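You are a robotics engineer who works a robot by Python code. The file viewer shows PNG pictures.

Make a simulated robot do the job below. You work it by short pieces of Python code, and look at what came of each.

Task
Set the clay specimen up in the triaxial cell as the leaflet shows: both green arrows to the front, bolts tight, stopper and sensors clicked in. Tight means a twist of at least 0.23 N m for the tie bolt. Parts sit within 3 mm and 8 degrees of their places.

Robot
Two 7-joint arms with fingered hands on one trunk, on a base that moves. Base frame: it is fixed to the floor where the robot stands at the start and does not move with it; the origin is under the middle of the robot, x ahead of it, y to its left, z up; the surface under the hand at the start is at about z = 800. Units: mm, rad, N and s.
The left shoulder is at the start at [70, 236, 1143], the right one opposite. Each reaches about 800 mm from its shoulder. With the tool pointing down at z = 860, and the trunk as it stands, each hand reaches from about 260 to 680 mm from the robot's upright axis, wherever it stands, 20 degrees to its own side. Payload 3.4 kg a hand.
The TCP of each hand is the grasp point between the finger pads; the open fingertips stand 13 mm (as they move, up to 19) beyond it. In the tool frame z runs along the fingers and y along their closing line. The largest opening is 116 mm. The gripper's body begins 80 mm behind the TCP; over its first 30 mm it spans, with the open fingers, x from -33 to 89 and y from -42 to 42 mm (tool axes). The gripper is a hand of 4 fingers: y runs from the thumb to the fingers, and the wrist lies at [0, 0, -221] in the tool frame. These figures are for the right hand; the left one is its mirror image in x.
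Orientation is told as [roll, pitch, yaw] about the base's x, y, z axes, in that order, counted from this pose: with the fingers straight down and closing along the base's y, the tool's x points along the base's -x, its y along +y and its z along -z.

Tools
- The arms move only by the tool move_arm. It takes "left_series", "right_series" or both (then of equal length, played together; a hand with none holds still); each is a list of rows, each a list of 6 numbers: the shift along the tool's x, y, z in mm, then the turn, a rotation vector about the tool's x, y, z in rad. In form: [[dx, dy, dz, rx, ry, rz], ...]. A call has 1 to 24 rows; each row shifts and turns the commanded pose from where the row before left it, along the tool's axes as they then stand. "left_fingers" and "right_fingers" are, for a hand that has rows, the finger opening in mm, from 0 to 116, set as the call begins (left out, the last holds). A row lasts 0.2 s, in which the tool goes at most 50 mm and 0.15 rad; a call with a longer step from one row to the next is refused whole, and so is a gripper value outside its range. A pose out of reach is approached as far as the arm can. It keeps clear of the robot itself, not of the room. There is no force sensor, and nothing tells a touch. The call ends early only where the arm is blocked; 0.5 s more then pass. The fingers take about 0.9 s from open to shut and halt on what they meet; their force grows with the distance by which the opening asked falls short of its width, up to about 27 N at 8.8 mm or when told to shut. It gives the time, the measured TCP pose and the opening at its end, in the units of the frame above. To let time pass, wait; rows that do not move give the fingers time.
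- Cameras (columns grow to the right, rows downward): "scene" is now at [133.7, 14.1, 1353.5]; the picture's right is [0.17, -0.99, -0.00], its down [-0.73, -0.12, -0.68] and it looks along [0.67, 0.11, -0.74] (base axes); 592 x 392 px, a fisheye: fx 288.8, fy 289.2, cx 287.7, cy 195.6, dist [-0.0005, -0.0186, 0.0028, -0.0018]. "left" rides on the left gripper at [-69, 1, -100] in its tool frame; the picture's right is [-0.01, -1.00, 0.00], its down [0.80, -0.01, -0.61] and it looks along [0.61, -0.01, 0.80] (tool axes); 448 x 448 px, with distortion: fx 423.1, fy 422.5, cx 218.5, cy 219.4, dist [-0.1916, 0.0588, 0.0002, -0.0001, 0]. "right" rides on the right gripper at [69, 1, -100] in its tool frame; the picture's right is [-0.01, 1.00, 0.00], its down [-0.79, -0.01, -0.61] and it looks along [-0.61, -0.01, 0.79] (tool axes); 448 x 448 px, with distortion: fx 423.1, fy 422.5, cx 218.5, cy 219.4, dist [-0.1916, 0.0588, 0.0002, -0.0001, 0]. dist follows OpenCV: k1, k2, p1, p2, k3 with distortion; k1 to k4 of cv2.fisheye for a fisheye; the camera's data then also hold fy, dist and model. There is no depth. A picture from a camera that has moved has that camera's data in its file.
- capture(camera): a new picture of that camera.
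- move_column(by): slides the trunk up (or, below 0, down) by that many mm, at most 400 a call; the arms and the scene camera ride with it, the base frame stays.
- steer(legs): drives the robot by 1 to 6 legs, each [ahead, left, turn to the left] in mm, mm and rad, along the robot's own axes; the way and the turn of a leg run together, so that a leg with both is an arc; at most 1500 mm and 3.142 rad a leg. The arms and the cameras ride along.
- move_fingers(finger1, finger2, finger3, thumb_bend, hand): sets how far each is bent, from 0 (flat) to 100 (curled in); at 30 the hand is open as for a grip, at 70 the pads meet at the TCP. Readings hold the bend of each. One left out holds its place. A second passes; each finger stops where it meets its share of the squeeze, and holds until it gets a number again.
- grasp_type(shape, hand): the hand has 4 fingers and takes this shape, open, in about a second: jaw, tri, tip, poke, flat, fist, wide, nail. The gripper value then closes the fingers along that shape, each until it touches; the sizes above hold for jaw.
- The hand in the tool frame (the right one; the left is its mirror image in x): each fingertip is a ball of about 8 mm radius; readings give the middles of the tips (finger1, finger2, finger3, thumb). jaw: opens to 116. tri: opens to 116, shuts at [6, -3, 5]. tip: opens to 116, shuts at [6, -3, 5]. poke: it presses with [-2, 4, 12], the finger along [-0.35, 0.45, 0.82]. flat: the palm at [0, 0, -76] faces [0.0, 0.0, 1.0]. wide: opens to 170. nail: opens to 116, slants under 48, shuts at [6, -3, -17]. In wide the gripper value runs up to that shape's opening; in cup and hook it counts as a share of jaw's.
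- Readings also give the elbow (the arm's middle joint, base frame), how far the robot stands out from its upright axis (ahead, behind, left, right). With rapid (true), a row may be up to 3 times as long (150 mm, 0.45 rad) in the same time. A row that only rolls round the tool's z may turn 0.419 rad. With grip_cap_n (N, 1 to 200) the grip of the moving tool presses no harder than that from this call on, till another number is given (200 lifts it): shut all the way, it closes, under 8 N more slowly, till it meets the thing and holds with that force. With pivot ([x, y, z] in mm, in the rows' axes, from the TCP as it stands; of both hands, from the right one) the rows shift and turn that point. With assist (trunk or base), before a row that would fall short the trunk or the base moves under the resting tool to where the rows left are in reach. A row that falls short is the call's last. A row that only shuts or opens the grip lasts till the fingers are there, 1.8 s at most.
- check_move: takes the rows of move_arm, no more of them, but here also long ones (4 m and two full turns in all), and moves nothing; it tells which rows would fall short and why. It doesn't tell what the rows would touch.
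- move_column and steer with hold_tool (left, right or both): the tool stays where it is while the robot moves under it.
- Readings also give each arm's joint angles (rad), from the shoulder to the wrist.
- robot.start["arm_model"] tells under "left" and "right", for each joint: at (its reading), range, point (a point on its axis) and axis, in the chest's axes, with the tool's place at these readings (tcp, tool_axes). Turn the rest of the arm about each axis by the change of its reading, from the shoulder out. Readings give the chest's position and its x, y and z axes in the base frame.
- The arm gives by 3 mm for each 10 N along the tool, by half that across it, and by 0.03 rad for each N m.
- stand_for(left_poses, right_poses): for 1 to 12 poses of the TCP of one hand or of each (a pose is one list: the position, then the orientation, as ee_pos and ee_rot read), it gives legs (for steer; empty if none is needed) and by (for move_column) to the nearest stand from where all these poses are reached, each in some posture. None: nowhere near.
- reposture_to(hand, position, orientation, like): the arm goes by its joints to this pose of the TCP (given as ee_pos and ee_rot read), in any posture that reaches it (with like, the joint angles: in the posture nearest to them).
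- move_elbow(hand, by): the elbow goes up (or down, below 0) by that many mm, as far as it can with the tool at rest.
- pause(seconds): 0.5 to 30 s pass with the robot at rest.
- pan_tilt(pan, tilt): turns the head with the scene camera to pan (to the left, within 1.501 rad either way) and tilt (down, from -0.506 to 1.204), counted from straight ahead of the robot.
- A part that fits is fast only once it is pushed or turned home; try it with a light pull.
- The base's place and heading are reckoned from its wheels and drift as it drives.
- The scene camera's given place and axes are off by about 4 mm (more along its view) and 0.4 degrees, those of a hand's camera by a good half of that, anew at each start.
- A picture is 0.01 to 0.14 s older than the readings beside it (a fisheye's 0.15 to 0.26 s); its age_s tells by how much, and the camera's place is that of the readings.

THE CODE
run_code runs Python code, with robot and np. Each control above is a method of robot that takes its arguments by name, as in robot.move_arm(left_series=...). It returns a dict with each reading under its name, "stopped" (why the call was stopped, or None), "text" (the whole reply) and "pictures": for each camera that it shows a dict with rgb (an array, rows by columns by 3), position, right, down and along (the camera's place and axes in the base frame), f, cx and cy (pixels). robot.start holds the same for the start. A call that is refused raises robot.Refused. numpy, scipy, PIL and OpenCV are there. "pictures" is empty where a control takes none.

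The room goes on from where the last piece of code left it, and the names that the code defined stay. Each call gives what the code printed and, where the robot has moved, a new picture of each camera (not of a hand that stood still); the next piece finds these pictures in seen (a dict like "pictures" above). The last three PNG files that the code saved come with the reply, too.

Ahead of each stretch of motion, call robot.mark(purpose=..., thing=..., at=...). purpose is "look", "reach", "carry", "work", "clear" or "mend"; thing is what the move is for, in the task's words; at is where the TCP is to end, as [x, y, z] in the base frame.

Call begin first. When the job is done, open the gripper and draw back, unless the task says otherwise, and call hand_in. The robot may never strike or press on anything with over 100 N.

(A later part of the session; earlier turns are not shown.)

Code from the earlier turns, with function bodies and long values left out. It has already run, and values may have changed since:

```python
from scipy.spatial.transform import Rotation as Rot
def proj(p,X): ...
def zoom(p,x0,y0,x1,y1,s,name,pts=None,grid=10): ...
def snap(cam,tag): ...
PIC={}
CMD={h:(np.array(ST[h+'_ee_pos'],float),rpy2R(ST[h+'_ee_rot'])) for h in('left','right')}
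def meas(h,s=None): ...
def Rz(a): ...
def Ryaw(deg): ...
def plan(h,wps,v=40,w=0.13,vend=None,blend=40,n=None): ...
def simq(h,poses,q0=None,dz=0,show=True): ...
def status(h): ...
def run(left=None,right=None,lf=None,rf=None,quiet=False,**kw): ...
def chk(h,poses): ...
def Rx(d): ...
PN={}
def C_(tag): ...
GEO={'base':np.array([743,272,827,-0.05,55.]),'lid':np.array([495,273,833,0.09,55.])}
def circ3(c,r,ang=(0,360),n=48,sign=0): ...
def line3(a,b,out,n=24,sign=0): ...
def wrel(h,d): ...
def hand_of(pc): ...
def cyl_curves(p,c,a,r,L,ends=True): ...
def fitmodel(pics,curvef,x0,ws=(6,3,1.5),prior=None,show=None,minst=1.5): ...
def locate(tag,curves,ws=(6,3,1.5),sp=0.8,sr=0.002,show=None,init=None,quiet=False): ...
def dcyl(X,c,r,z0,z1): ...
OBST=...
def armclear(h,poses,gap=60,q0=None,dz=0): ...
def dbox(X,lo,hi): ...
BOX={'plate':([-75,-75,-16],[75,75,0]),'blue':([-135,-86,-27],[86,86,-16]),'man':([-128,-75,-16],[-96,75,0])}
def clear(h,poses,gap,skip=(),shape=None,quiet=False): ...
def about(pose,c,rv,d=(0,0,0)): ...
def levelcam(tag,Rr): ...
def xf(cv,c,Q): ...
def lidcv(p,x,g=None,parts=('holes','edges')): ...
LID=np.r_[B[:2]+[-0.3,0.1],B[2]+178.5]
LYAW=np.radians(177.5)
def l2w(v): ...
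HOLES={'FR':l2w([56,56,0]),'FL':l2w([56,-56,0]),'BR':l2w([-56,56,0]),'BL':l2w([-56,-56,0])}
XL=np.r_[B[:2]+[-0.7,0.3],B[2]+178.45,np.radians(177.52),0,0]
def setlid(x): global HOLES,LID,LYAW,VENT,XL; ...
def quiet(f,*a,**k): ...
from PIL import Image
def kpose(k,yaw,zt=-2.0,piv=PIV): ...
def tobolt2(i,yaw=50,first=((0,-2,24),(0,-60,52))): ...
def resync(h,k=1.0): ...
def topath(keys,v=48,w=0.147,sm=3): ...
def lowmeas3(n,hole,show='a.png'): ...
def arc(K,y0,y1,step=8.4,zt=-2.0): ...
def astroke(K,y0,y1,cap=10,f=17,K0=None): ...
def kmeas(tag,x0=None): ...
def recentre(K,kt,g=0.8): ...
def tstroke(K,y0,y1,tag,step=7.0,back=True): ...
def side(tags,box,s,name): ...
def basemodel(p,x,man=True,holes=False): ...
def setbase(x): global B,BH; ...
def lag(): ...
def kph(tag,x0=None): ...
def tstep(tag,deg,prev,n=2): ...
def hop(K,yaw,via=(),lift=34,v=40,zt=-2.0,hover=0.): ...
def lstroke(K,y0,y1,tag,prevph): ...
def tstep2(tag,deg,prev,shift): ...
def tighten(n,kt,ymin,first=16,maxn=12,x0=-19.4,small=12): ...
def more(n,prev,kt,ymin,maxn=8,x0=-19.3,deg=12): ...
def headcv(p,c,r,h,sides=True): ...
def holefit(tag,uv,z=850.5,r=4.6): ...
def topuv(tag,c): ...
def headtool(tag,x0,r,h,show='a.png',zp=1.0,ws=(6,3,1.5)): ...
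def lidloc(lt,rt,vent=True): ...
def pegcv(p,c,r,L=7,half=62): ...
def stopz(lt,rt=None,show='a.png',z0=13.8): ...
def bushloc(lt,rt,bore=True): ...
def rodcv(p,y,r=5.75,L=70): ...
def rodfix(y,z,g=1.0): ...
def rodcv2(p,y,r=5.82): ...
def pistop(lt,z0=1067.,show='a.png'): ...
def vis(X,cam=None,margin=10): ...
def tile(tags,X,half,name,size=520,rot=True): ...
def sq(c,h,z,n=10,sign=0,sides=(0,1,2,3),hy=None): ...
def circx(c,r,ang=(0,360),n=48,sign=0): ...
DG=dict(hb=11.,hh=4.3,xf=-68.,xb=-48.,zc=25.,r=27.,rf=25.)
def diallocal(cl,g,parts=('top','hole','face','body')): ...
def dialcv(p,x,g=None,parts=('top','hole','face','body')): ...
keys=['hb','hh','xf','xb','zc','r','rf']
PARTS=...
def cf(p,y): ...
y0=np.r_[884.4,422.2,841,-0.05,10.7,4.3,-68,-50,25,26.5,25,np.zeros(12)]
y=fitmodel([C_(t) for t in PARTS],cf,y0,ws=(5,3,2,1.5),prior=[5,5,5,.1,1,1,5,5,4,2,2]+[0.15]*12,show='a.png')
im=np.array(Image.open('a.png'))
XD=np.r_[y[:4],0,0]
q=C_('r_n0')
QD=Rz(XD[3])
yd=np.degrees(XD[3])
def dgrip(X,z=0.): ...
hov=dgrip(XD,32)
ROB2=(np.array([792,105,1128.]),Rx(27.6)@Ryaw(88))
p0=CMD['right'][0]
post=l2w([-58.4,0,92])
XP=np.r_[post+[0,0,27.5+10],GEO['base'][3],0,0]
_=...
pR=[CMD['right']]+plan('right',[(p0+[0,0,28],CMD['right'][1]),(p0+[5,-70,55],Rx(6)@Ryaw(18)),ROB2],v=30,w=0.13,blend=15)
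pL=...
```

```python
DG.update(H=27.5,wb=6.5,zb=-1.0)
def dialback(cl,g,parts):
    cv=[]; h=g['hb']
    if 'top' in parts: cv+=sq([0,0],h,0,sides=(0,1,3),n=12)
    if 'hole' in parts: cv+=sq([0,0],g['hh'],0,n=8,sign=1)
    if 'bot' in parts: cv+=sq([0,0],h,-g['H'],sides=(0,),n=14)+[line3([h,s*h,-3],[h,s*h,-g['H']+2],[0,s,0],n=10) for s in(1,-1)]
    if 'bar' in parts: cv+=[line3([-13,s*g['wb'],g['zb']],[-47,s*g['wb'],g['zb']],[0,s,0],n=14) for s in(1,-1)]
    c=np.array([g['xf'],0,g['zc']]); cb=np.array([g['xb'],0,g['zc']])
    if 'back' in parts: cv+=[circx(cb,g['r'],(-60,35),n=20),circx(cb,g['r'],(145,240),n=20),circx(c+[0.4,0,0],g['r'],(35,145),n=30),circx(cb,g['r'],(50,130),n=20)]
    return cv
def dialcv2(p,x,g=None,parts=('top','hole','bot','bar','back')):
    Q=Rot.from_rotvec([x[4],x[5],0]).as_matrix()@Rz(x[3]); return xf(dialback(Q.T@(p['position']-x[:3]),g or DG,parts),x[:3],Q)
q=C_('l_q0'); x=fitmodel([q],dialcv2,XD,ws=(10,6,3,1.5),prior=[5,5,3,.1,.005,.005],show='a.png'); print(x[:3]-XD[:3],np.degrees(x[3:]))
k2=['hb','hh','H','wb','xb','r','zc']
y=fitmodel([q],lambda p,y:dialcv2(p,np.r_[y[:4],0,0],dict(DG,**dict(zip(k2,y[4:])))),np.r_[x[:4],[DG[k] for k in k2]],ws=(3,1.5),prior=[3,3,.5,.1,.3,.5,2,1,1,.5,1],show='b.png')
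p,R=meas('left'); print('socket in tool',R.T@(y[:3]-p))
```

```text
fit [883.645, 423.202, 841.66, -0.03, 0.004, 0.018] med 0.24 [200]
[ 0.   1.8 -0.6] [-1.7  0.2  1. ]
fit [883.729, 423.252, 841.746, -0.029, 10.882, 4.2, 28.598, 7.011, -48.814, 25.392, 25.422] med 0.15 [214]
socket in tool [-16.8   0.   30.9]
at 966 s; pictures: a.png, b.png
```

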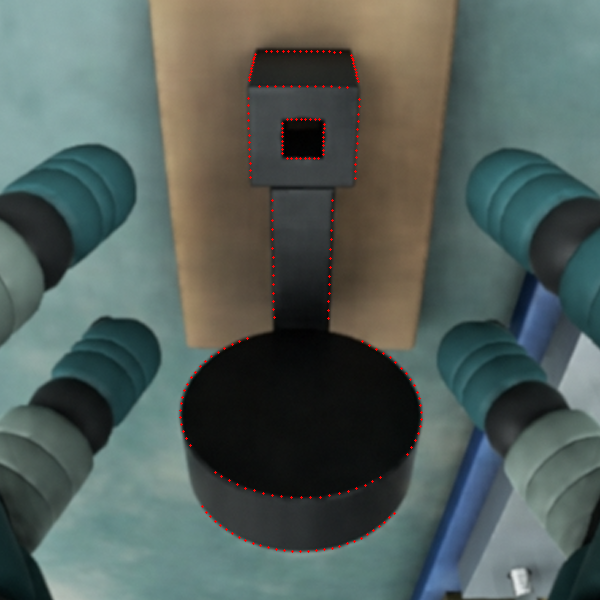

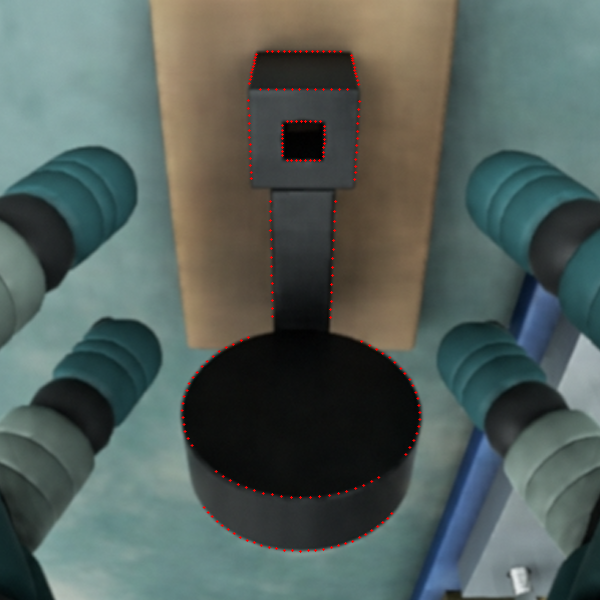

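```python
DG.update(dict(zip(k2,y[4:]))); XD=np.r_[y[:4],0,0]
d=np.array([1.2,0,-32.3]); t=(CMD['left'][0]+d,Rz(0.003)@Rx(-0.3)@CMD['left'][1]); p0=CMD['left'][0]
run(left=[(p0+d*[1,1,s],t[1]) for s in (0.25,0.6,0.88,1)],lf=46)
def dialtool(tag,x0,show='a.png',parts=('top','hole','bot','bar','back'),ws=(6,3,1.5),prior=[3,3,3,.05,.03,.03]):
    w=levelcam(tag,Ryaw(0)); x=fitmodel([w],lambda p,y:dialcv2(p,y,parts=parts),x0,ws=ws,prior=prior,show=show); print('socket in hand',x[:3].round(2).tolist(),np.degrees(x[3:]).round(2).tolist()); return x
snap('left','l_q1'); xt=dialtool('l_q1',np.r_[15.5,0,1.5,0,0,0])
```

```text
left t 967.1 pos [868.4 421.5 840.8] rpy [-0.001, 0.004, -0.025] off [-0.9 -0.4  0.3] [0.004, 0.004, 0.0] gap 45.5 
   q [0.766, 0.627, -1.065, 1.302, -2.168, 1.382, -1.023] elbow [605.5, 563.2, 1137.5] chest [361.7, 188.3, 1297.9] 
   tips [[-18.9, 30.5, 4.8], [19.4, 31.9, 5.8], [19.4, -31.3, 4.8], [-17.7, -30.9, 5.0]] [54.0, 54.0, 54.0, 54.0] 
fit [15.441, 1.633, 0.419, -0.009, 0.008, -0.001] med 0.22 [192]
socket in hand [15.44, 1.63, 0.42] [-0.49, 0.44, -0.07]
at 967 s; pictures: scene, left, a.png
```

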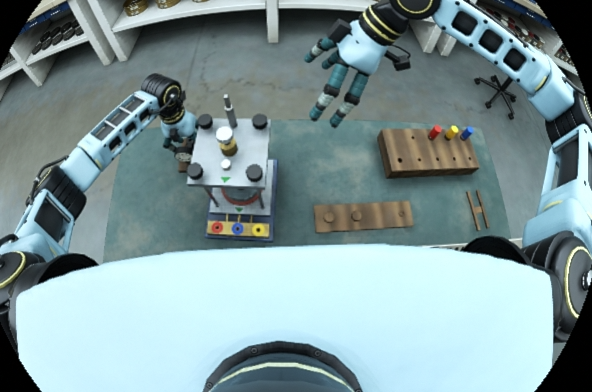

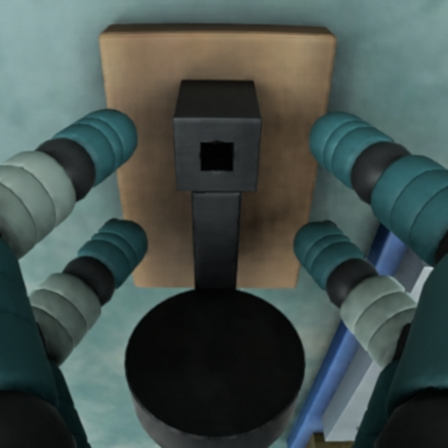

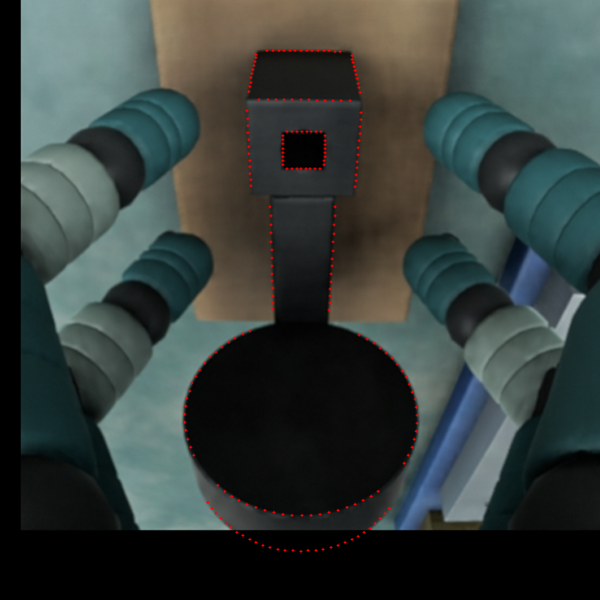

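```python
t=(CMD['left'][0]+[0,1.5,-1.3],Rz(-0.006)@CMD['left'][1]); run(left=[t]*2,quiet=True); run(left=[CMD['left']],lf=0,grip_cap_n=18)
snap('left','l_q2'); xt=dialtool('l_q2',np.r_[15.5,0,1.5,0,0,0])
```

```text
left t 969.7 pos [867.2 422.9 839.4] rpy [-0.002, 0.006, -0.034] off [-2.1 -0.5  0.2] [0.003, 0.006, -0.003] gap 14.9 
   q [0.764, 0.63, -1.066, 1.299, -2.166, 1.377, -1.035] elbow [601.4, 565.3, 1136.3] chest [361.9, 188.4, 1297.9] 
   tips [[-18.7, 17.2, 4.0], [18.4, 12.3, 4.2], [19.6, -12.7, 4.7], [-17.7, -15.7, 4.1]] [64.0, 67.0, 67.0, 64.0] 
fit [15.962, 0.802, 2.213, 0.015, -0.007, -0.003] med 0.22 [184]
socket in hand [15.96, 0.8, 2.21] [0.87, -0.38, -0.18]
at 970 s; pictures: scene, left, a.png
```

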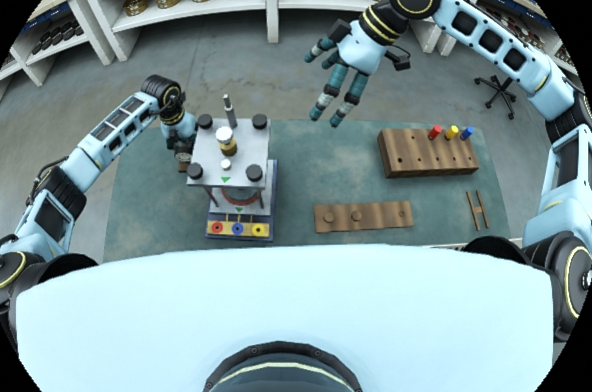

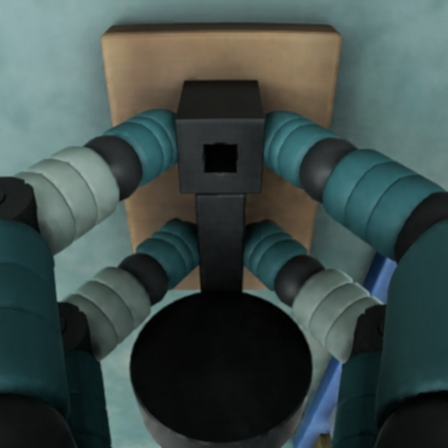

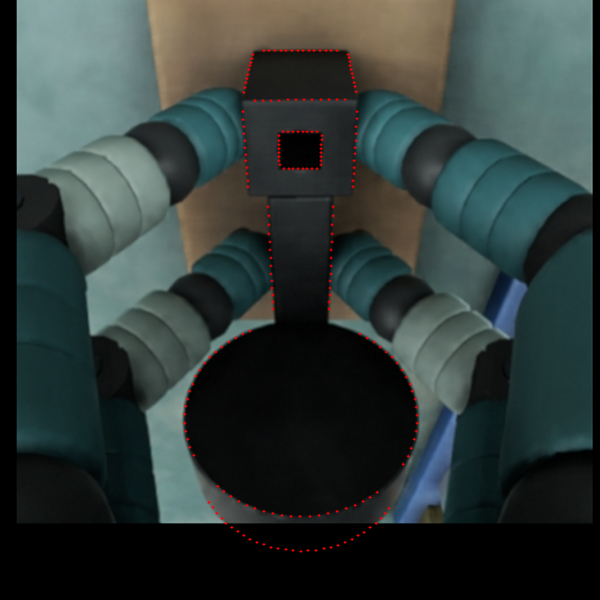

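```python
def rloc(rt,extra=()):
    cr=C_(rt)['position']; cv=lidcv({'position':cr},XL,None,('edges',))+lidcv({'position':cr},XL,None,('bush',))[2:]
    return quiet(locate,rt,cv+list(extra),ws=(6,3,1.5),sp=1.5)
pr=rloc('r_q0'); print(PN['r_q0'].round(4).tolist())
def peglocal(cl,g,parts=('peg','post','top','sh')):
    cv=[]; s=g['s']; az=np.degrees(np.arctan2(cl[1],cl[0])); pp={'position':cl}
    C4=[np.array([a*s,b*s]) for a in(1,-1) for b in(1,-1)]; n=np.array([-cl[1],cl[0]]); n/=np.linalg.norm(n)
    ang=[n@(c-cl[:2])/np.linalg.norm(c-cl[:2]) for c in C4]
    if 'peg' in parts:
        for c,o in((C4[int(np.argmax(ang))],n),(C4[int(np.argmin(ang))],-n)): cv.append(line3(np.r_[c,g.get('z0',5)],np.r_[c,g.get('z1',g['h']-2)],np.r_[o,0],n=16))
    if 'post' in parts: cv+=cyl_curves(pp,np.array([0,0,-17.]),[0,0,1],g['r'],28,ends=False)
    if 'sh' in parts: cv.append(circ3(np.zeros(3),g['r'],(az-75,az+75),n=20))
    if 'top' in parts: cv+=sq([0,0],s,g['h'],n=6)
    return cv
PG=dict(s=3.9,h=29.,r=7.9)
def postcv(p,x,g=None,parts=('peg','post','top','sh')):
    Q=Rz(GEO['base'][3]); return xf(peglocal(Q.T@(p['position']-x[:3]),g or PG,parts),x[:3],Q)
POST=l2w([-58.4,0,62.3]); pics=[pr,quiet(locate,'r_p7',lidcv({'position':C_('r_p7')['position']},XL,None,('edges',))+[circ3(VENT+[0,0,14],8.5,n=24)],ws=(6,3,1.5),sp=1.5),C_('l_p7')]
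y=fitmodel(pics,lambda p,y:postcv(p,y[:3],dict(s=y[3],h=y[4],r=y[5])),np.r_[POST,3.9,29,7.9],ws=(4,2.5,1.5),prior=[2,2,2,.5,3,.5],show='a.png'); print(y[:3]-POST)
```

```text
[0.7825, 0.8215, 1.3098, -0.0002, 0.0002, 0.0006]
fit [804.253, 272.512, 1066.562, 3.93, 31.102, 7.904] med 0.36 [104, 94, 95]
[-0.3 -0.1 -0.9]
at 970 s; pictures: a.png
```

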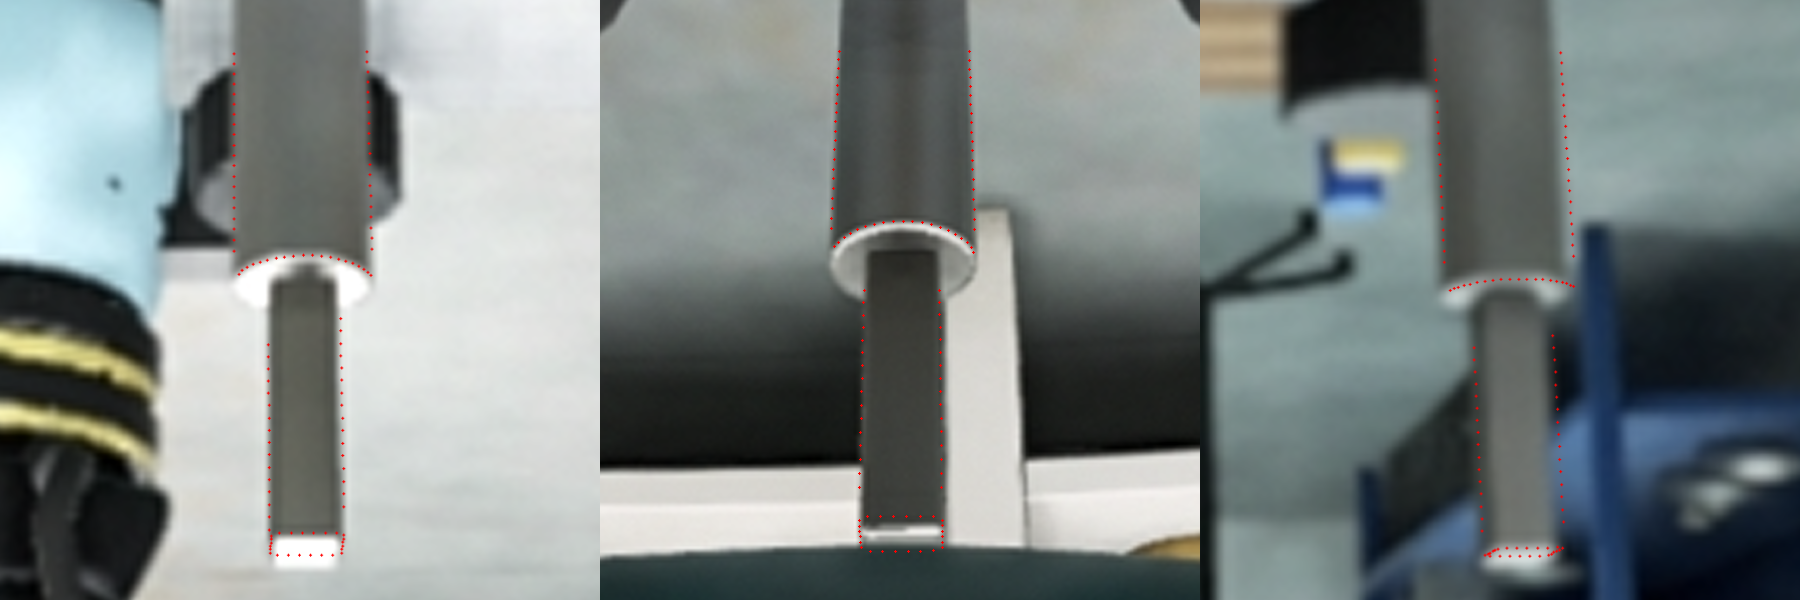

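```python
PG.update(s=3.85,h=31.5); POST=np.r_[804.35,272.55,1067.]; PYAW=LYAW-np.pi; print(np.degrees(PYAW))
def handfor(xt,X):
    Qh=Rot.from_rotvec([xt[4],xt[5],0]).as_matrix()@Rz(xt[3]); Qw=Rz(X[3]); Rl=Qw@Qh.T; return (X[:3]-Rl@xt[:3],Rl@Ryaw(0))
e=handfor(xt,np.r_[POST+[0,0,32+28.6+11],PYAW]); p0,R0_=CMD['left']
lift=[wrel('left',[0,0,z]) for z in (4,13,26,44)]; keep=CMD['left']; CMD['left']=lift[-1]
ps=plan('left',[(p0+[0,0,255],R0_),(np.r_[e[0][:2]+[30,60],e[0][2]+14],e[1]),(e[0]+[0,2,8],e[1]),e],v=42,blend=30); CMD['left']=keep; ps=lift+ps
print(len(ps),[np.round(a[0]).tolist() for a in ps]); c=clear('left',ps,16,skip=('dial',)); chk('left',ps+[(e[0]-[0,0,44],e[1])]); _=simq('left',ps)
DP=np.array([[16,0,-27],[27,11,-27],[27,-11,-27],[-43,0,-27],[-52,25,27],[-52,-25,27],[-33,-25,27],[-33,-18,8],[-52,-18,8]])
pts=np.vstack([a[0]+DP@(a[1]@Ryaw(0).T).T for a in ps[4:]]); cl={k:round(float(dcyl(pts,*OBST[k]).min())) for k in OBST if k!='dial'}; cl['lid']=round(float(dbox(pts,*BOX['lid']).min())); print(cl)
```

```text
-5.979024469836314
15 [[869.0, 423.0, 843.0], [869.0, 423.0, 852.0], [869.0, 423.0, 865.0], [869.0, 423.0, 883.0], [869.0, 423.0, 905.0], [869.0, 423.0, 946.0], [869.0, 423.0, 986.0], [869.0, 423.0, 1027.0], [869.0, 423.0, 1067.0], [861.0, 408.0, 1103.0], [843.0, 378.0, 1123.0], [826.0, 346.0, 1141.0], [807.0, 311.0, 1148.0], [792.0, 283.0, 1144.0], [788.0, 274.0, 1136.0]]
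clearance {'post': (26, 14), 'table': (30, 0), 'kBL': (41, 6), 'lid': (31, 5)}
check: every row is in reach
left fingertips at the last pose, as now bent (base frame): [[807.0, 288.0, 1089.0], [768.0, 288.0, 1089.0], [765.0, 264.0, 1089.0], [802.0, 256.0, 1089.0]]
   0 [869.3 423.4 843.2] [0.77, 0.62, -1.06, 1.28, -2.16, 1.38, -1.04] err 0.0 elbow [ 607.  561. 1138.]
   3 [869.3 423.4 883.2] [0.81, 0.67, -1.04, 1.39, -2.13, 1.47, -1.01] err 0.0 elbow [ 607.  573. 1150.]
   6 [869.3 423.4 986.5] [0.93, 0.74, -0.96, 1.57, -2.03, 1.7, -0.94] err 0.0 elbow [ 615.  590. 1181.]
   9 [ 860.7  408.1 1102.6] [1.11, 0.72, -0.87, 1.66, -1.9, 1.96, -0.85] err 0.0 elbow [ 637.  586. 1217.]
   12 [ 806.9  311.4 1148. ] [1.32, 0.59, -1.05, 1.82, -1.7, 1.99, -0.54] err 0.0 elbow [ 667.  554. 1252.]
   14 [ 788.4  273.7 1136.4] [1.3, 0.51, -1.09, 1.85, -1.71, 1.97, -0.43] err 0.0 elbow [ 677.  532. 1245.]
{'post': 11, 'bush': 76, 'tube': 88, 'table': 78, 'rack': 438, 'kFL': 102, 'kBR': 86, 'kFR': 103, 'kBL': 57, 'rack2': 518, 's_red': 548, 's_yellow': 604, 's_blue': 660, 'stopper': 94, 'piston': 43, 'lid': 53}
at 970 s; pictures: scene
```

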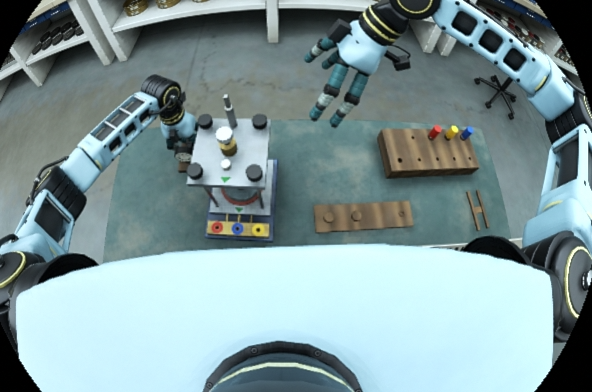

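```python
robot.mark(purpose='carry',thing='dial gauge',at=[float(v) for v in e[0]-[0,0,43]])
run(left=ps[:4],quiet=True); snap('left','l_q3'); x3=dialtool('l_q3',xt,show='b.png'); status('left')
q=C_('l_q3'); u=proj(q,np.array([905,423,813.])).reshape(-1); print(u)
Image.fromarray(PIC['l_q3']['rgb']).resize((672,672)).save('c.png')
```

```text
fit [15.946, 1.116, 2.406, 0.02, -0.02, -0.007] med 0.19 [186]
socket in hand [15.95, 1.12, 2.41] [1.12, -1.14, -0.39]
left t 971.1 pos [868.1 423.8 883.4] rpy [-0.001, -0.002, -0.034] off [-1.2  0.4  0.2] [0.004, -0.002, -0.003] gap 15.1 
   q [0.805, 0.688, -1.042, 1.422, -2.129, 1.471, -0.991] elbow [603.4, 576.2, 1151.4] chest [361.9, 188.5, 1297.9] 
   tips [[-18.7, 17.2, 4.0], [18.4, 12.3, 4.2], [19.6, -12.7, 4.7], [-17.7, -15.7, 4.1]] [64.0, 67.0, 68.0, 64.0] 
[219.   18.7]
at 971 s; pictures: scene, left, b.png, c.png
```

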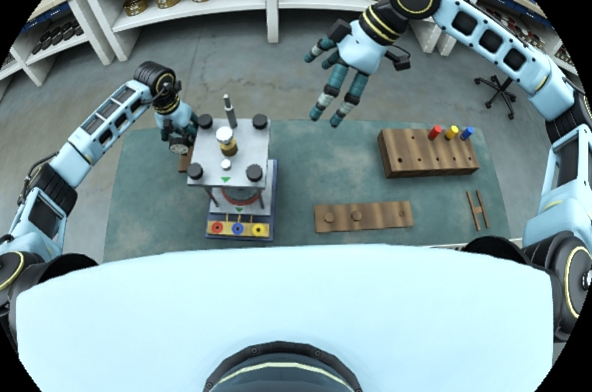

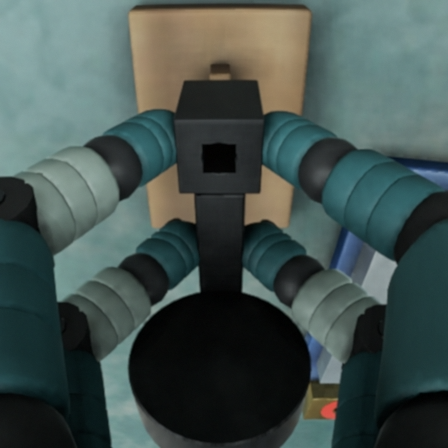

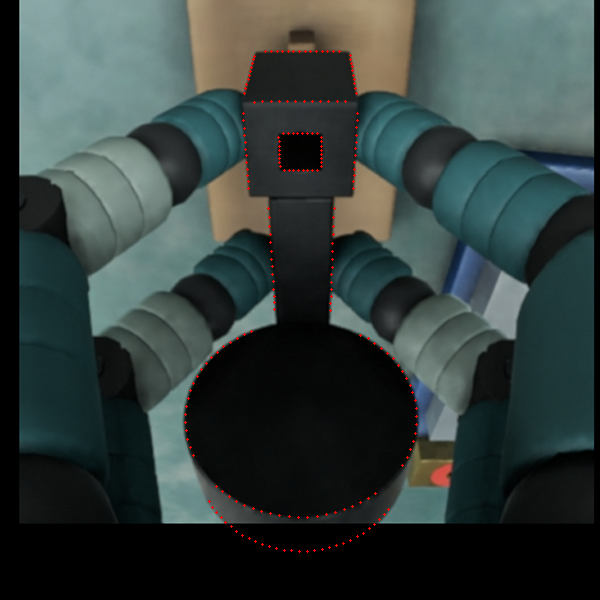

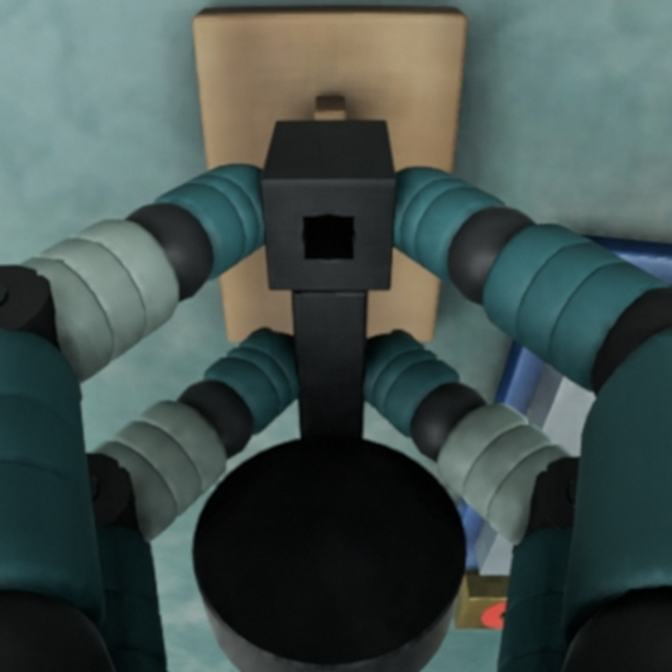

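```python
xt=x3; e=handfor(xt,np.r_[POST+[0,0,32+28.6+11],PYAW])
ps=plan('left',[(p0+[0,0,255],R0_),(np.r_[e[0][:2]+[30,60],e[0][2]+14],e[1]),(e[0]+[0,2,8],e[1]),e],v=42,blend=30)
run(left=ps); snap('left','l_q4'); snap('right','r_q4'); xt=dialtool('l_q4',xt,show=None)
zoom(PIC['l_q4'],140,0,300,200,5,'a.png',grid=0); zoom(PIC['r_q4'],160,190,330,380,5,'b.png',grid=0)
```

```text
left t 973.9 pos [ 785.6  272.9 1137.2] rpy [0.021, 0.005, -0.124] off [-2.8 -0.6  0.9] [0.001, -0.002, -0.0] gap 15.1 
   q [1.564, 0.579, -1.37, 1.869, -1.525, 1.782, -0.394] elbow [677.9, 546.3, 1298.3] chest [361.8, 188.1, 1297.7] 
   tips [[-18.7, 17.2, 4.0], [18.4, 12.3, 4.2], [19.6, -12.7, 4.7], [-19.1, -14.5, 3.8]] [64.0, 68.0, 68.0, 64.0] 
fit [16.127, 0.985, 2.439, 0.02, -0.018, -0.005] med 0.17 [175]
socket in hand [16.13, 0.99, 2.44] [1.15, -1.06, -0.28]
at 974 s; pictures: scene, left, a.png, b.png
```

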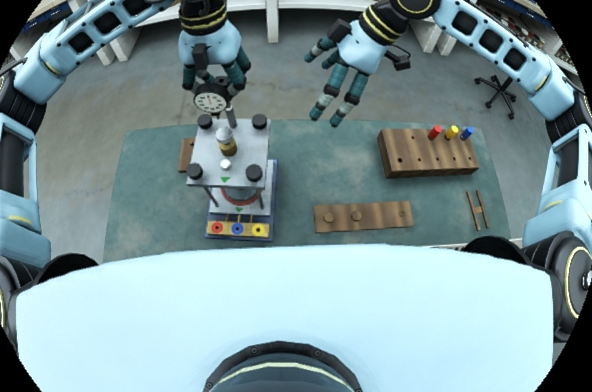

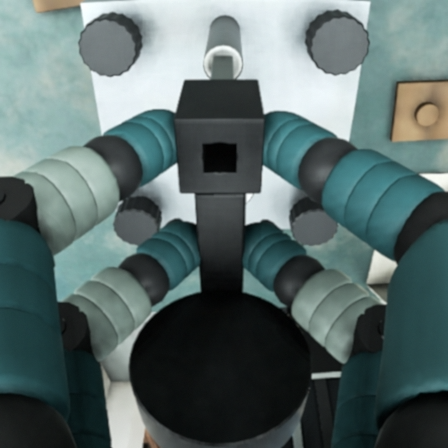

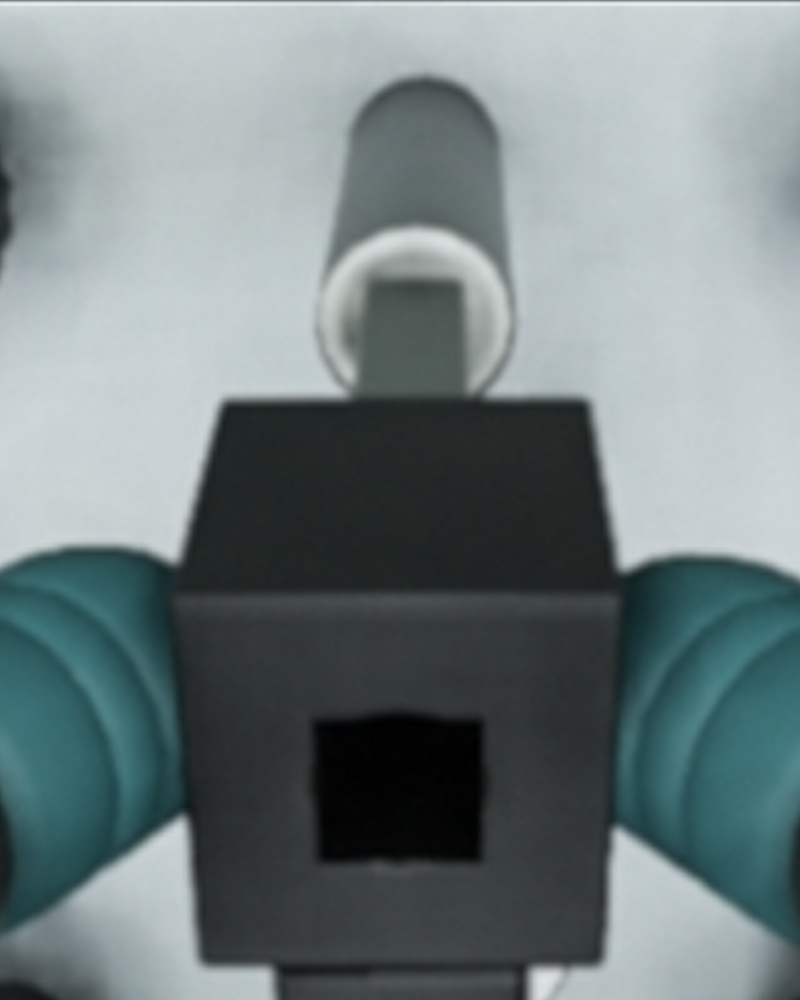

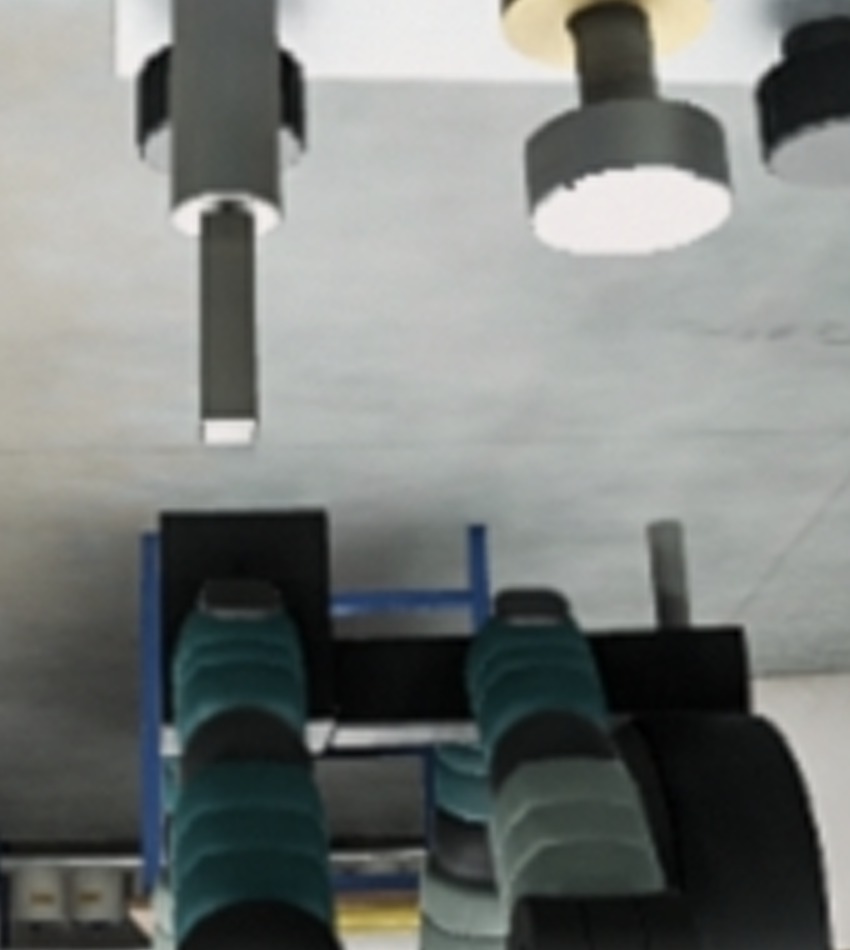

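```python
DG.update(zbb=-13.5)
def postloc(lt,rt,pegz=(5,27),show=None):
    cl=C_(lt)['position']; cr=C_(rt)['position']; Q=Rz(PYAW)
    cv=xf(peglocal(Q.T@(cr-POST),dict(PG,z0=pegz[0],z1=pegz[1]),('peg','post','sh') if pegz[1]>pegz[0] else ('post',)),POST,Q)
    pr=rloc(rt,cv+cv)
    c=Q.T@(cl-POST); az=np.degrees(np.arctan2(c[1],c[0])); pp={'position':c}
    loc=cyl_curves(pp,np.array([0,0,-32.]),[0,0,1],PG['r'],52,ends=False)+[circ3([0,0,LID[2]-POST[2]],PG['r'],(az-70,az+70),n=20,sign=1)]
    cv=xf(loc,POST,Q); kn=[circ3(HOLES[k]+[0,0,22.8],14.2,n=30) for k in ('BL','BR')]
    pl=quiet(locate,lt,lidcv({'position':cl},XL,None,('edges',))+cv+cv+kn,ws=(6,3,1.5),sp=1.5,show=show)
    return pl,pr
def dialside(cl,g):
    h=g['hb']; H=g['H']
    return [line3([s*h,-h,-H+1.5],[s*h,-h,-15],[s,0,0],n=14) for s in(1,-1)]+[line3([-h+1.5,-h,-H],[h-1.5,-h,-H],[0,0,-1],n=24)]+[line3([a,-g['wb'],g['zbb']],[b,-g['wb'],g['zbb']],[0,0,-1],n=12) for a,b in((-13,-25),(-46,-54))]
def dialboth(p,x,g=None):
    g=g or DG; Q=Rot.from_rotvec([x[4],x[5],0]).as_matrix()@Rz(x[3]); cl=Q.T@(p['position']-x[:3])
    return xf(dialside(cl,g) if p['cam']=='right' else dialback(cl,g,('top','hole','bot','bar','back')),x[:3],Q)
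def dialrel(n,pegz=(5,27),free=False):
    lt,rt='l_'+n,'r_'+n
    if lt not in PIC: snap('left',lt); snap('right',rt)
    pl,pr=postloc(lt,rt,pegz); xt_=quiet(dialtool,lt,xt,show=None); hp,hR=hand_of(pl); Rl=hR@Ryaw(0).T
    Qw=Rl@Rot.from_rotvec([xt_[4],xt_[5],0]).as_matrix()@Rz(xt_[3]); yw=np.arctan2(Qw[1,0],Qw[0,0]); rv=Rot.from_matrix(Qw@Rz(-yw)).as_rotvec(); x0=np.r_[hp+Rl@xt_[:3],yw,rv[:2]]
    def rep(x,l):
        Q=Rot.from_rotvec([x[4],x[5],0]).as_matrix()@Rz(x[3]); b=x[:3]+Q@[0,0,-DG['H']]; print(l,'socket mouth - peg top',(b-POST-[0,0,PG['h']]).round(2).tolist(),'yaw, tilts',np.degrees(x[3:]-[PYAW,0,0]).round(2).tolist()); return b,Q
    rep(x0,'left only')
    if free:
        y=fitmodel([pl,pr],lambda p,y:dialboth(p,y[:6],dict(DG,zbb=y[6],H=y[7])),np.r_[x0,DG['zbb'],DG['H']],ws=(5,3,1.5),prior=[3,3,3,.03,.03,.03,3,1],show='a.png'); DG.update(zbb=y[6],H=y[7]); x=y[:6]
    else: x=fitmodel([pl,pr],dialboth,x0,ws=(4,2.5,1.5),prior=[3,3,3,.03,.03,.03],show='a.png')
    b,Q=rep(x,'both'); return b,Q,hp,pl,pr
b,Q,hp,pl,pr=dialrel('q4',free=True)
cv=lambda q:xf(peglocal(Rz(-PYAW)@(q['position']-POST),PG),POST,Rz(PYAW))
zoom(pl,180,0,270,100,9,'b.png',grid=0,pts=np.vstack([proj(pl,c[0]) for c in cv(pl)])); zoom(pr,180,195,240,310,8,'c.png',grid=0,pts=np.vstack([proj(pr,c[0]) for c in cv(pr)]))
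```

```text
left only socket mouth - peg top [-1.79, 0.18, 13.08] yaw, tilts [0.01, 0.22, -0.06]
fit [802.741, 272.593, 1140.582, -0.103, 0.0, -0.011, -11.21, 27.38] med 0.18 [177, 76]
both socket mouth - peg top [-1.3, 0.04, 14.7] yaw, tilts [0.1, 0.0, -0.64]
at 974 s; pictures: a.png, b.png, c.png
```

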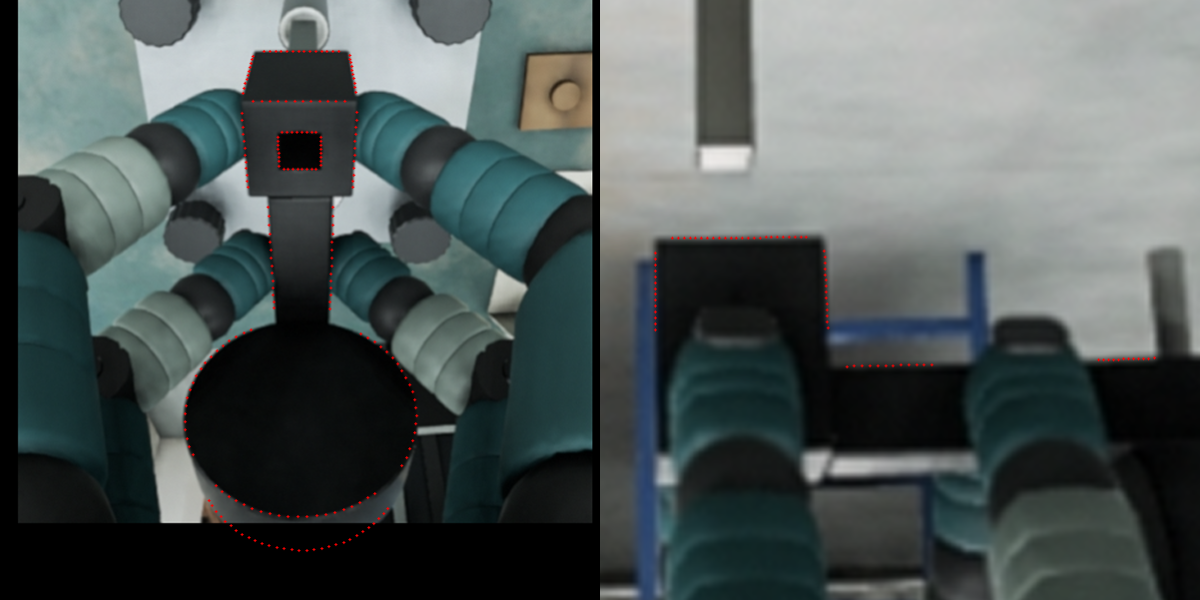

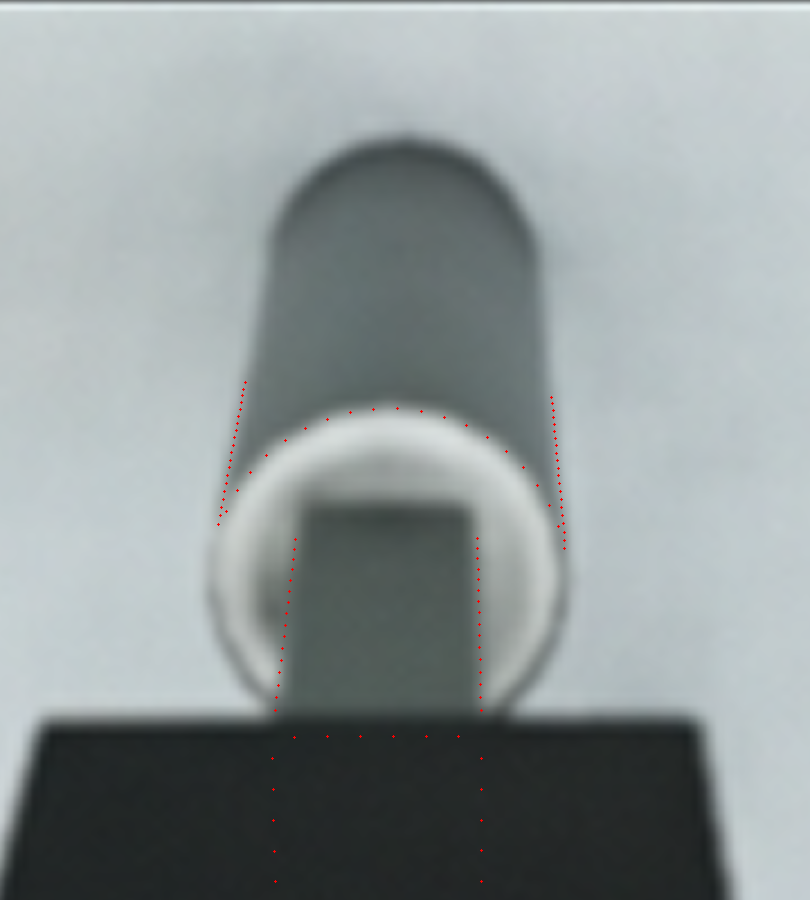

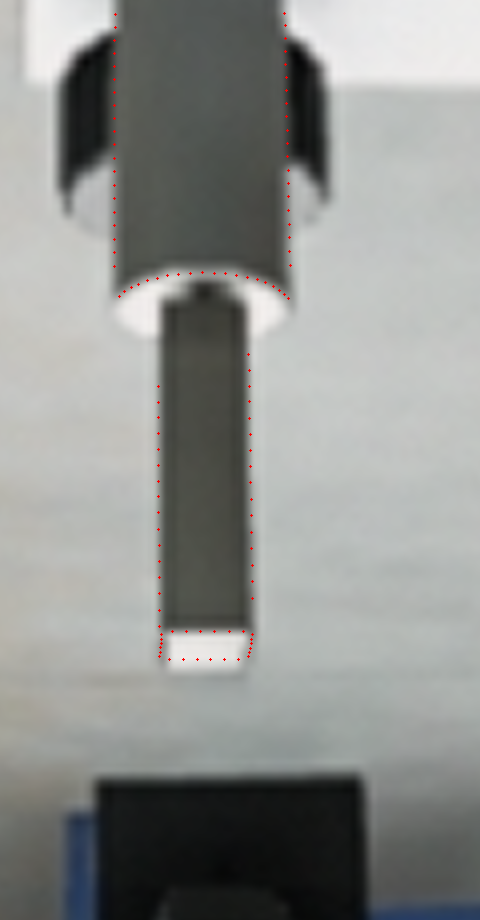

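```python
def dialfix(b,Q,hp,z,g=1.0):
    c=CMD['left'][0]+(b-hp); rv=Rot.from_matrix(Rz(PYAW)@Q.T).as_rotvec()*g
    return about(CMD['left'],c,rv,POST+[0,0,PG['h']+z]-b)
run(left=plan('left',[dialfix(b,Q,hp,3.5,0.8)],n=3)); b,Q,hp,pl,pr=dialrel('q5')
zoom(pr,180,235,240,310,12,'c.png',grid=0)
```

```text
left t 974.8 pos [ 789.2  273.2 1126.5] rpy [0.021, 0.012, -0.125] off [-0.7 -0.2  1.3] [0.002, -0.004, 0.0] gap 15.1 
   q [1.545, 0.578, -1.384, 1.859, -1.541, 1.766, -0.407] elbow [674.8, 549.5, 1295.1] chest [361.8, 188.0, 1297.7] 
   tips [[-18.7, 17.2, 4.0], [18.4, 12.3, 4.2], [19.6, -12.7, 4.7], [-19.1, -14.5, 3.8]] [64.0, 68.0, 68.0, 64.0] 
left only socket mouth - peg top [0.61, -0.25, 3.23] yaw, tilts [0.14, -0.11, -0.16]
fit [804.866, 272.342, 1129.108, -0.104, 0.002, -0.003] med 0.22 [177, 76]
both socket mouth - peg top [0.6, -0.16, 3.23] yaw, tilts [0.01, 0.1, -0.17]
at 975 s; pictures: scene, left, a.png, c.png
```

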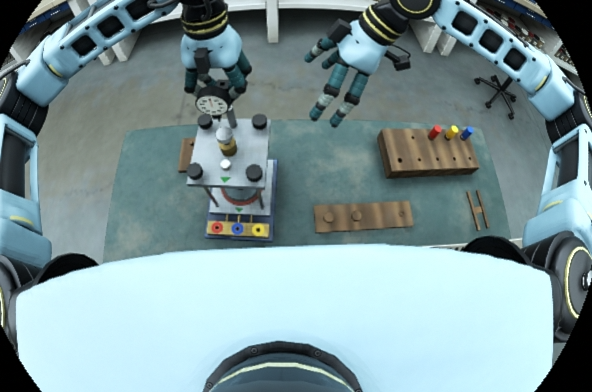

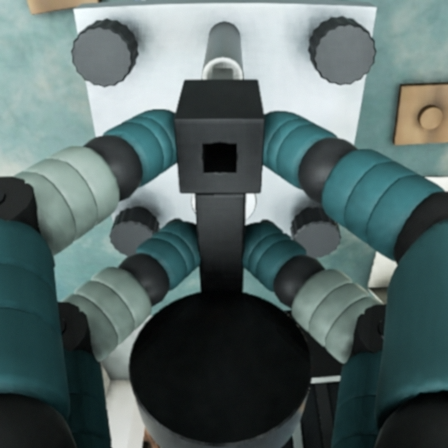

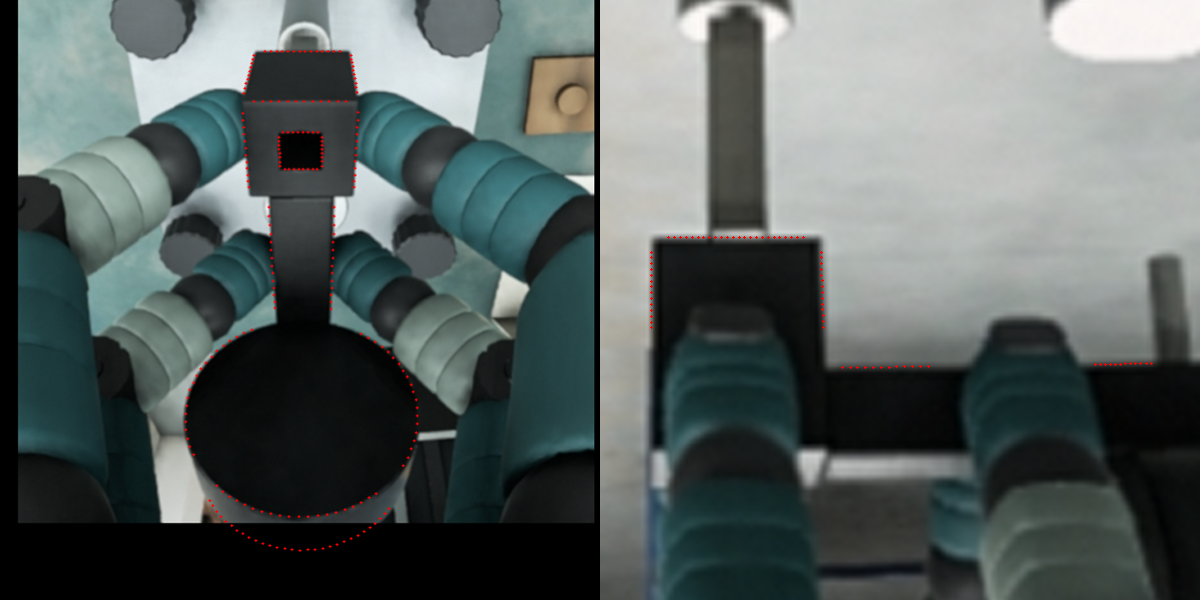

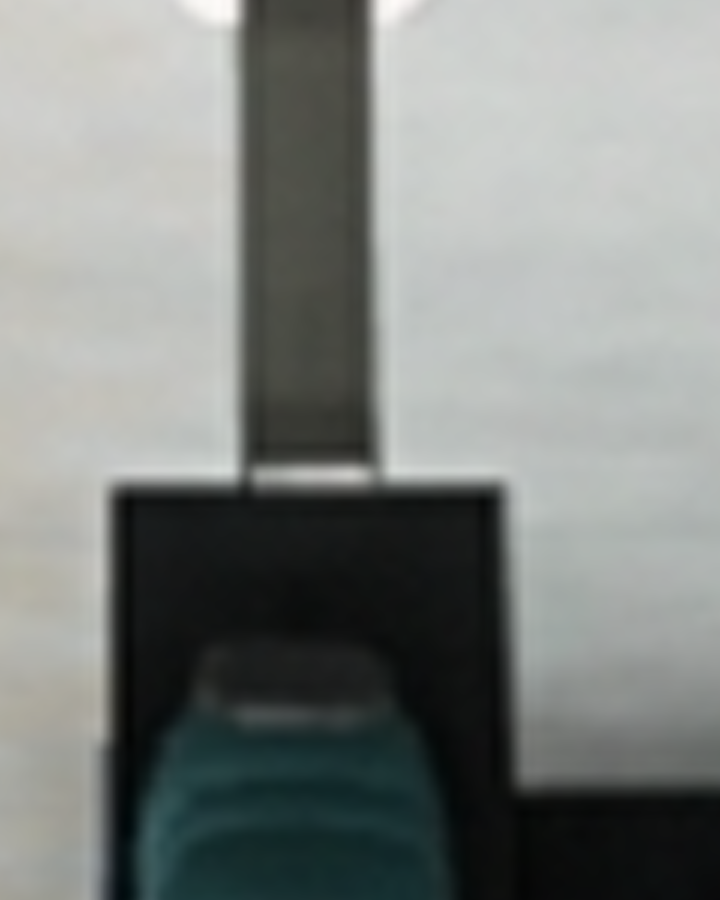

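```python
z0=meas('left')[0][2]; run(left=[wrel('left',[-0.5,0.15,-z]) for z in (1.2,3.2,5.5,8)]); print('went',z0-meas('left')[0][2])
b,Q,hp,pl,pr=dialrel('q6',pegz=(5,22))
```

```text
left t 976.1 pos [ 786.3  273.4 1118.6] rpy [0.021, 0.014, -0.122] off [-3.1 -0.2  1.4] [0.002, -0.002, 0.003] gap 15.1 
   q [1.532, 0.579, -1.395, 1.866, -1.555, 1.752, -0.403] elbow [674.9, 548.3, 1293.7] chest [361.9, 188.1, 1297.7] 
   tips [[-18.7, 17.2, 4.0], [18.4, 12.3, 4.2], [19.6, -12.7, 4.7], [-19.1, -14.5, 3.8]] [64.0, 68.0, 68.0, 64.0] 
went 7.900000000000091
left only socket mouth - peg top [-0.03, -0.34, -4.59] yaw, tilts [0.13, 0.18, -0.22]
fit [804.217, 272.125, 1121.323, -0.102, 0.002, -0.005] med 0.22 [176, 76]
both socket mouth - peg top [-0.01, -0.37, -4.56] yaw, tilts [0.15, 0.12, -0.26]
at 976 s; pictures: scene, left, a.png
```

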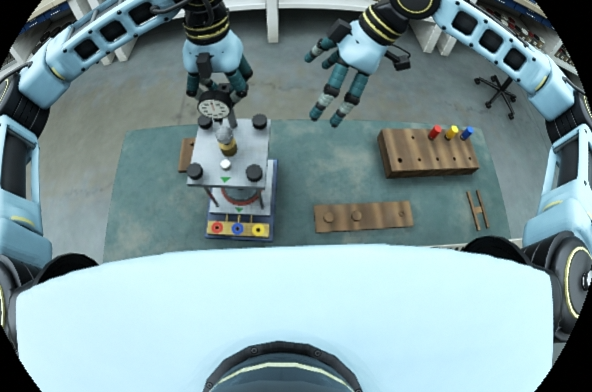

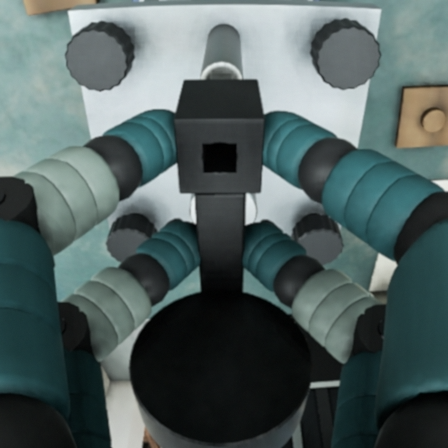

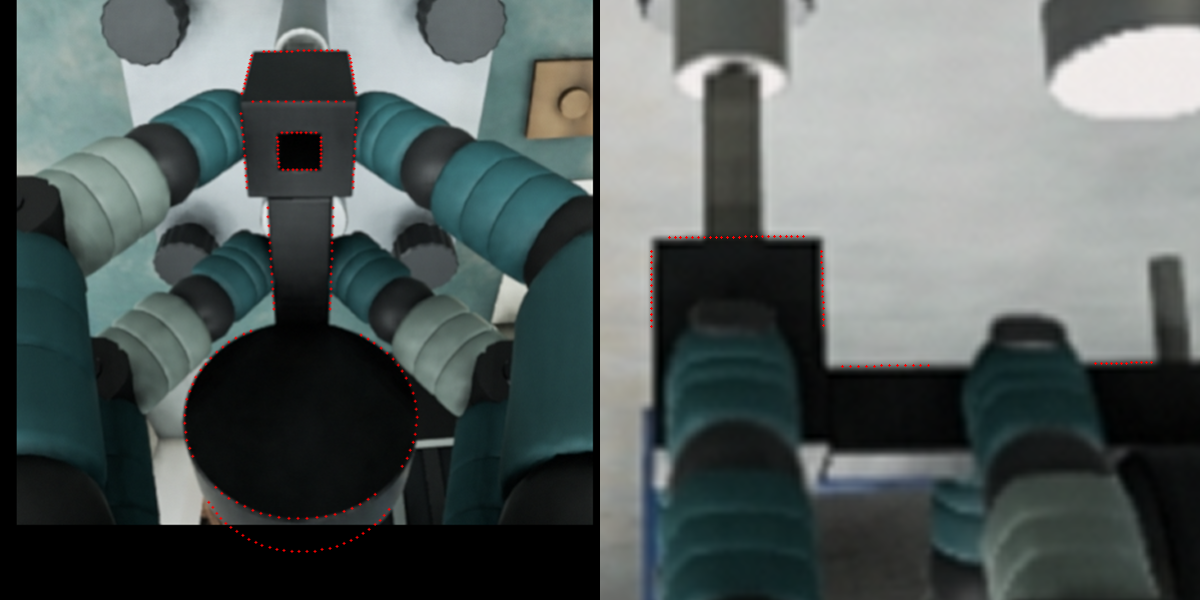

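```python
z0=meas('left')[0][2]; run(left=[wrel('left',[0,0.2,-z]) for z in (3,9,15,20,24,26.5,28)]); print('went',z0-meas('left')[0][2])
b,Q,hp,pl,pr=dialrel('q7',pegz=(5,0)); zoom(PIC['r_q7'],170,190,330,330,7,'b.png',grid=0)
```

```text
left t 977.8 pos [ 787.4  273.5 1091.3] rpy [0.021, 0.01, -0.123] off [-2.  -0.3  2.1] [0.002, -0.006, 0.002] gap 15.1 
   q [1.487, 0.59, -1.428, 1.874, -1.607, 1.705, -0.41] elbow [672.3, 553.1, 1280.0] chest [362.0, 187.6, 1298.0] 
   tips [[-18.7, 17.2, 4.0], [18.4, 12.3, 4.2], [19.6, -12.7, 4.7], [-19.1, -14.5, 3.8]] [64.0, 68.0, 68.0, 64.0] 
went 27.299999999999955
left only socket mouth - peg top [0.02, -0.02, -30.79] yaw, tilts [0.3, -0.4, -0.31]
fit [804.201, 272.715, 1095.051, -0.099, -0.006, -0.005] med 0.19 [154, 76]
both socket mouth - peg top [-0.02, -0.01, -30.83] yaw, tilts [0.29, -0.36, -0.26]
at 978 s; pictures: scene, left, a.png, b.png
```

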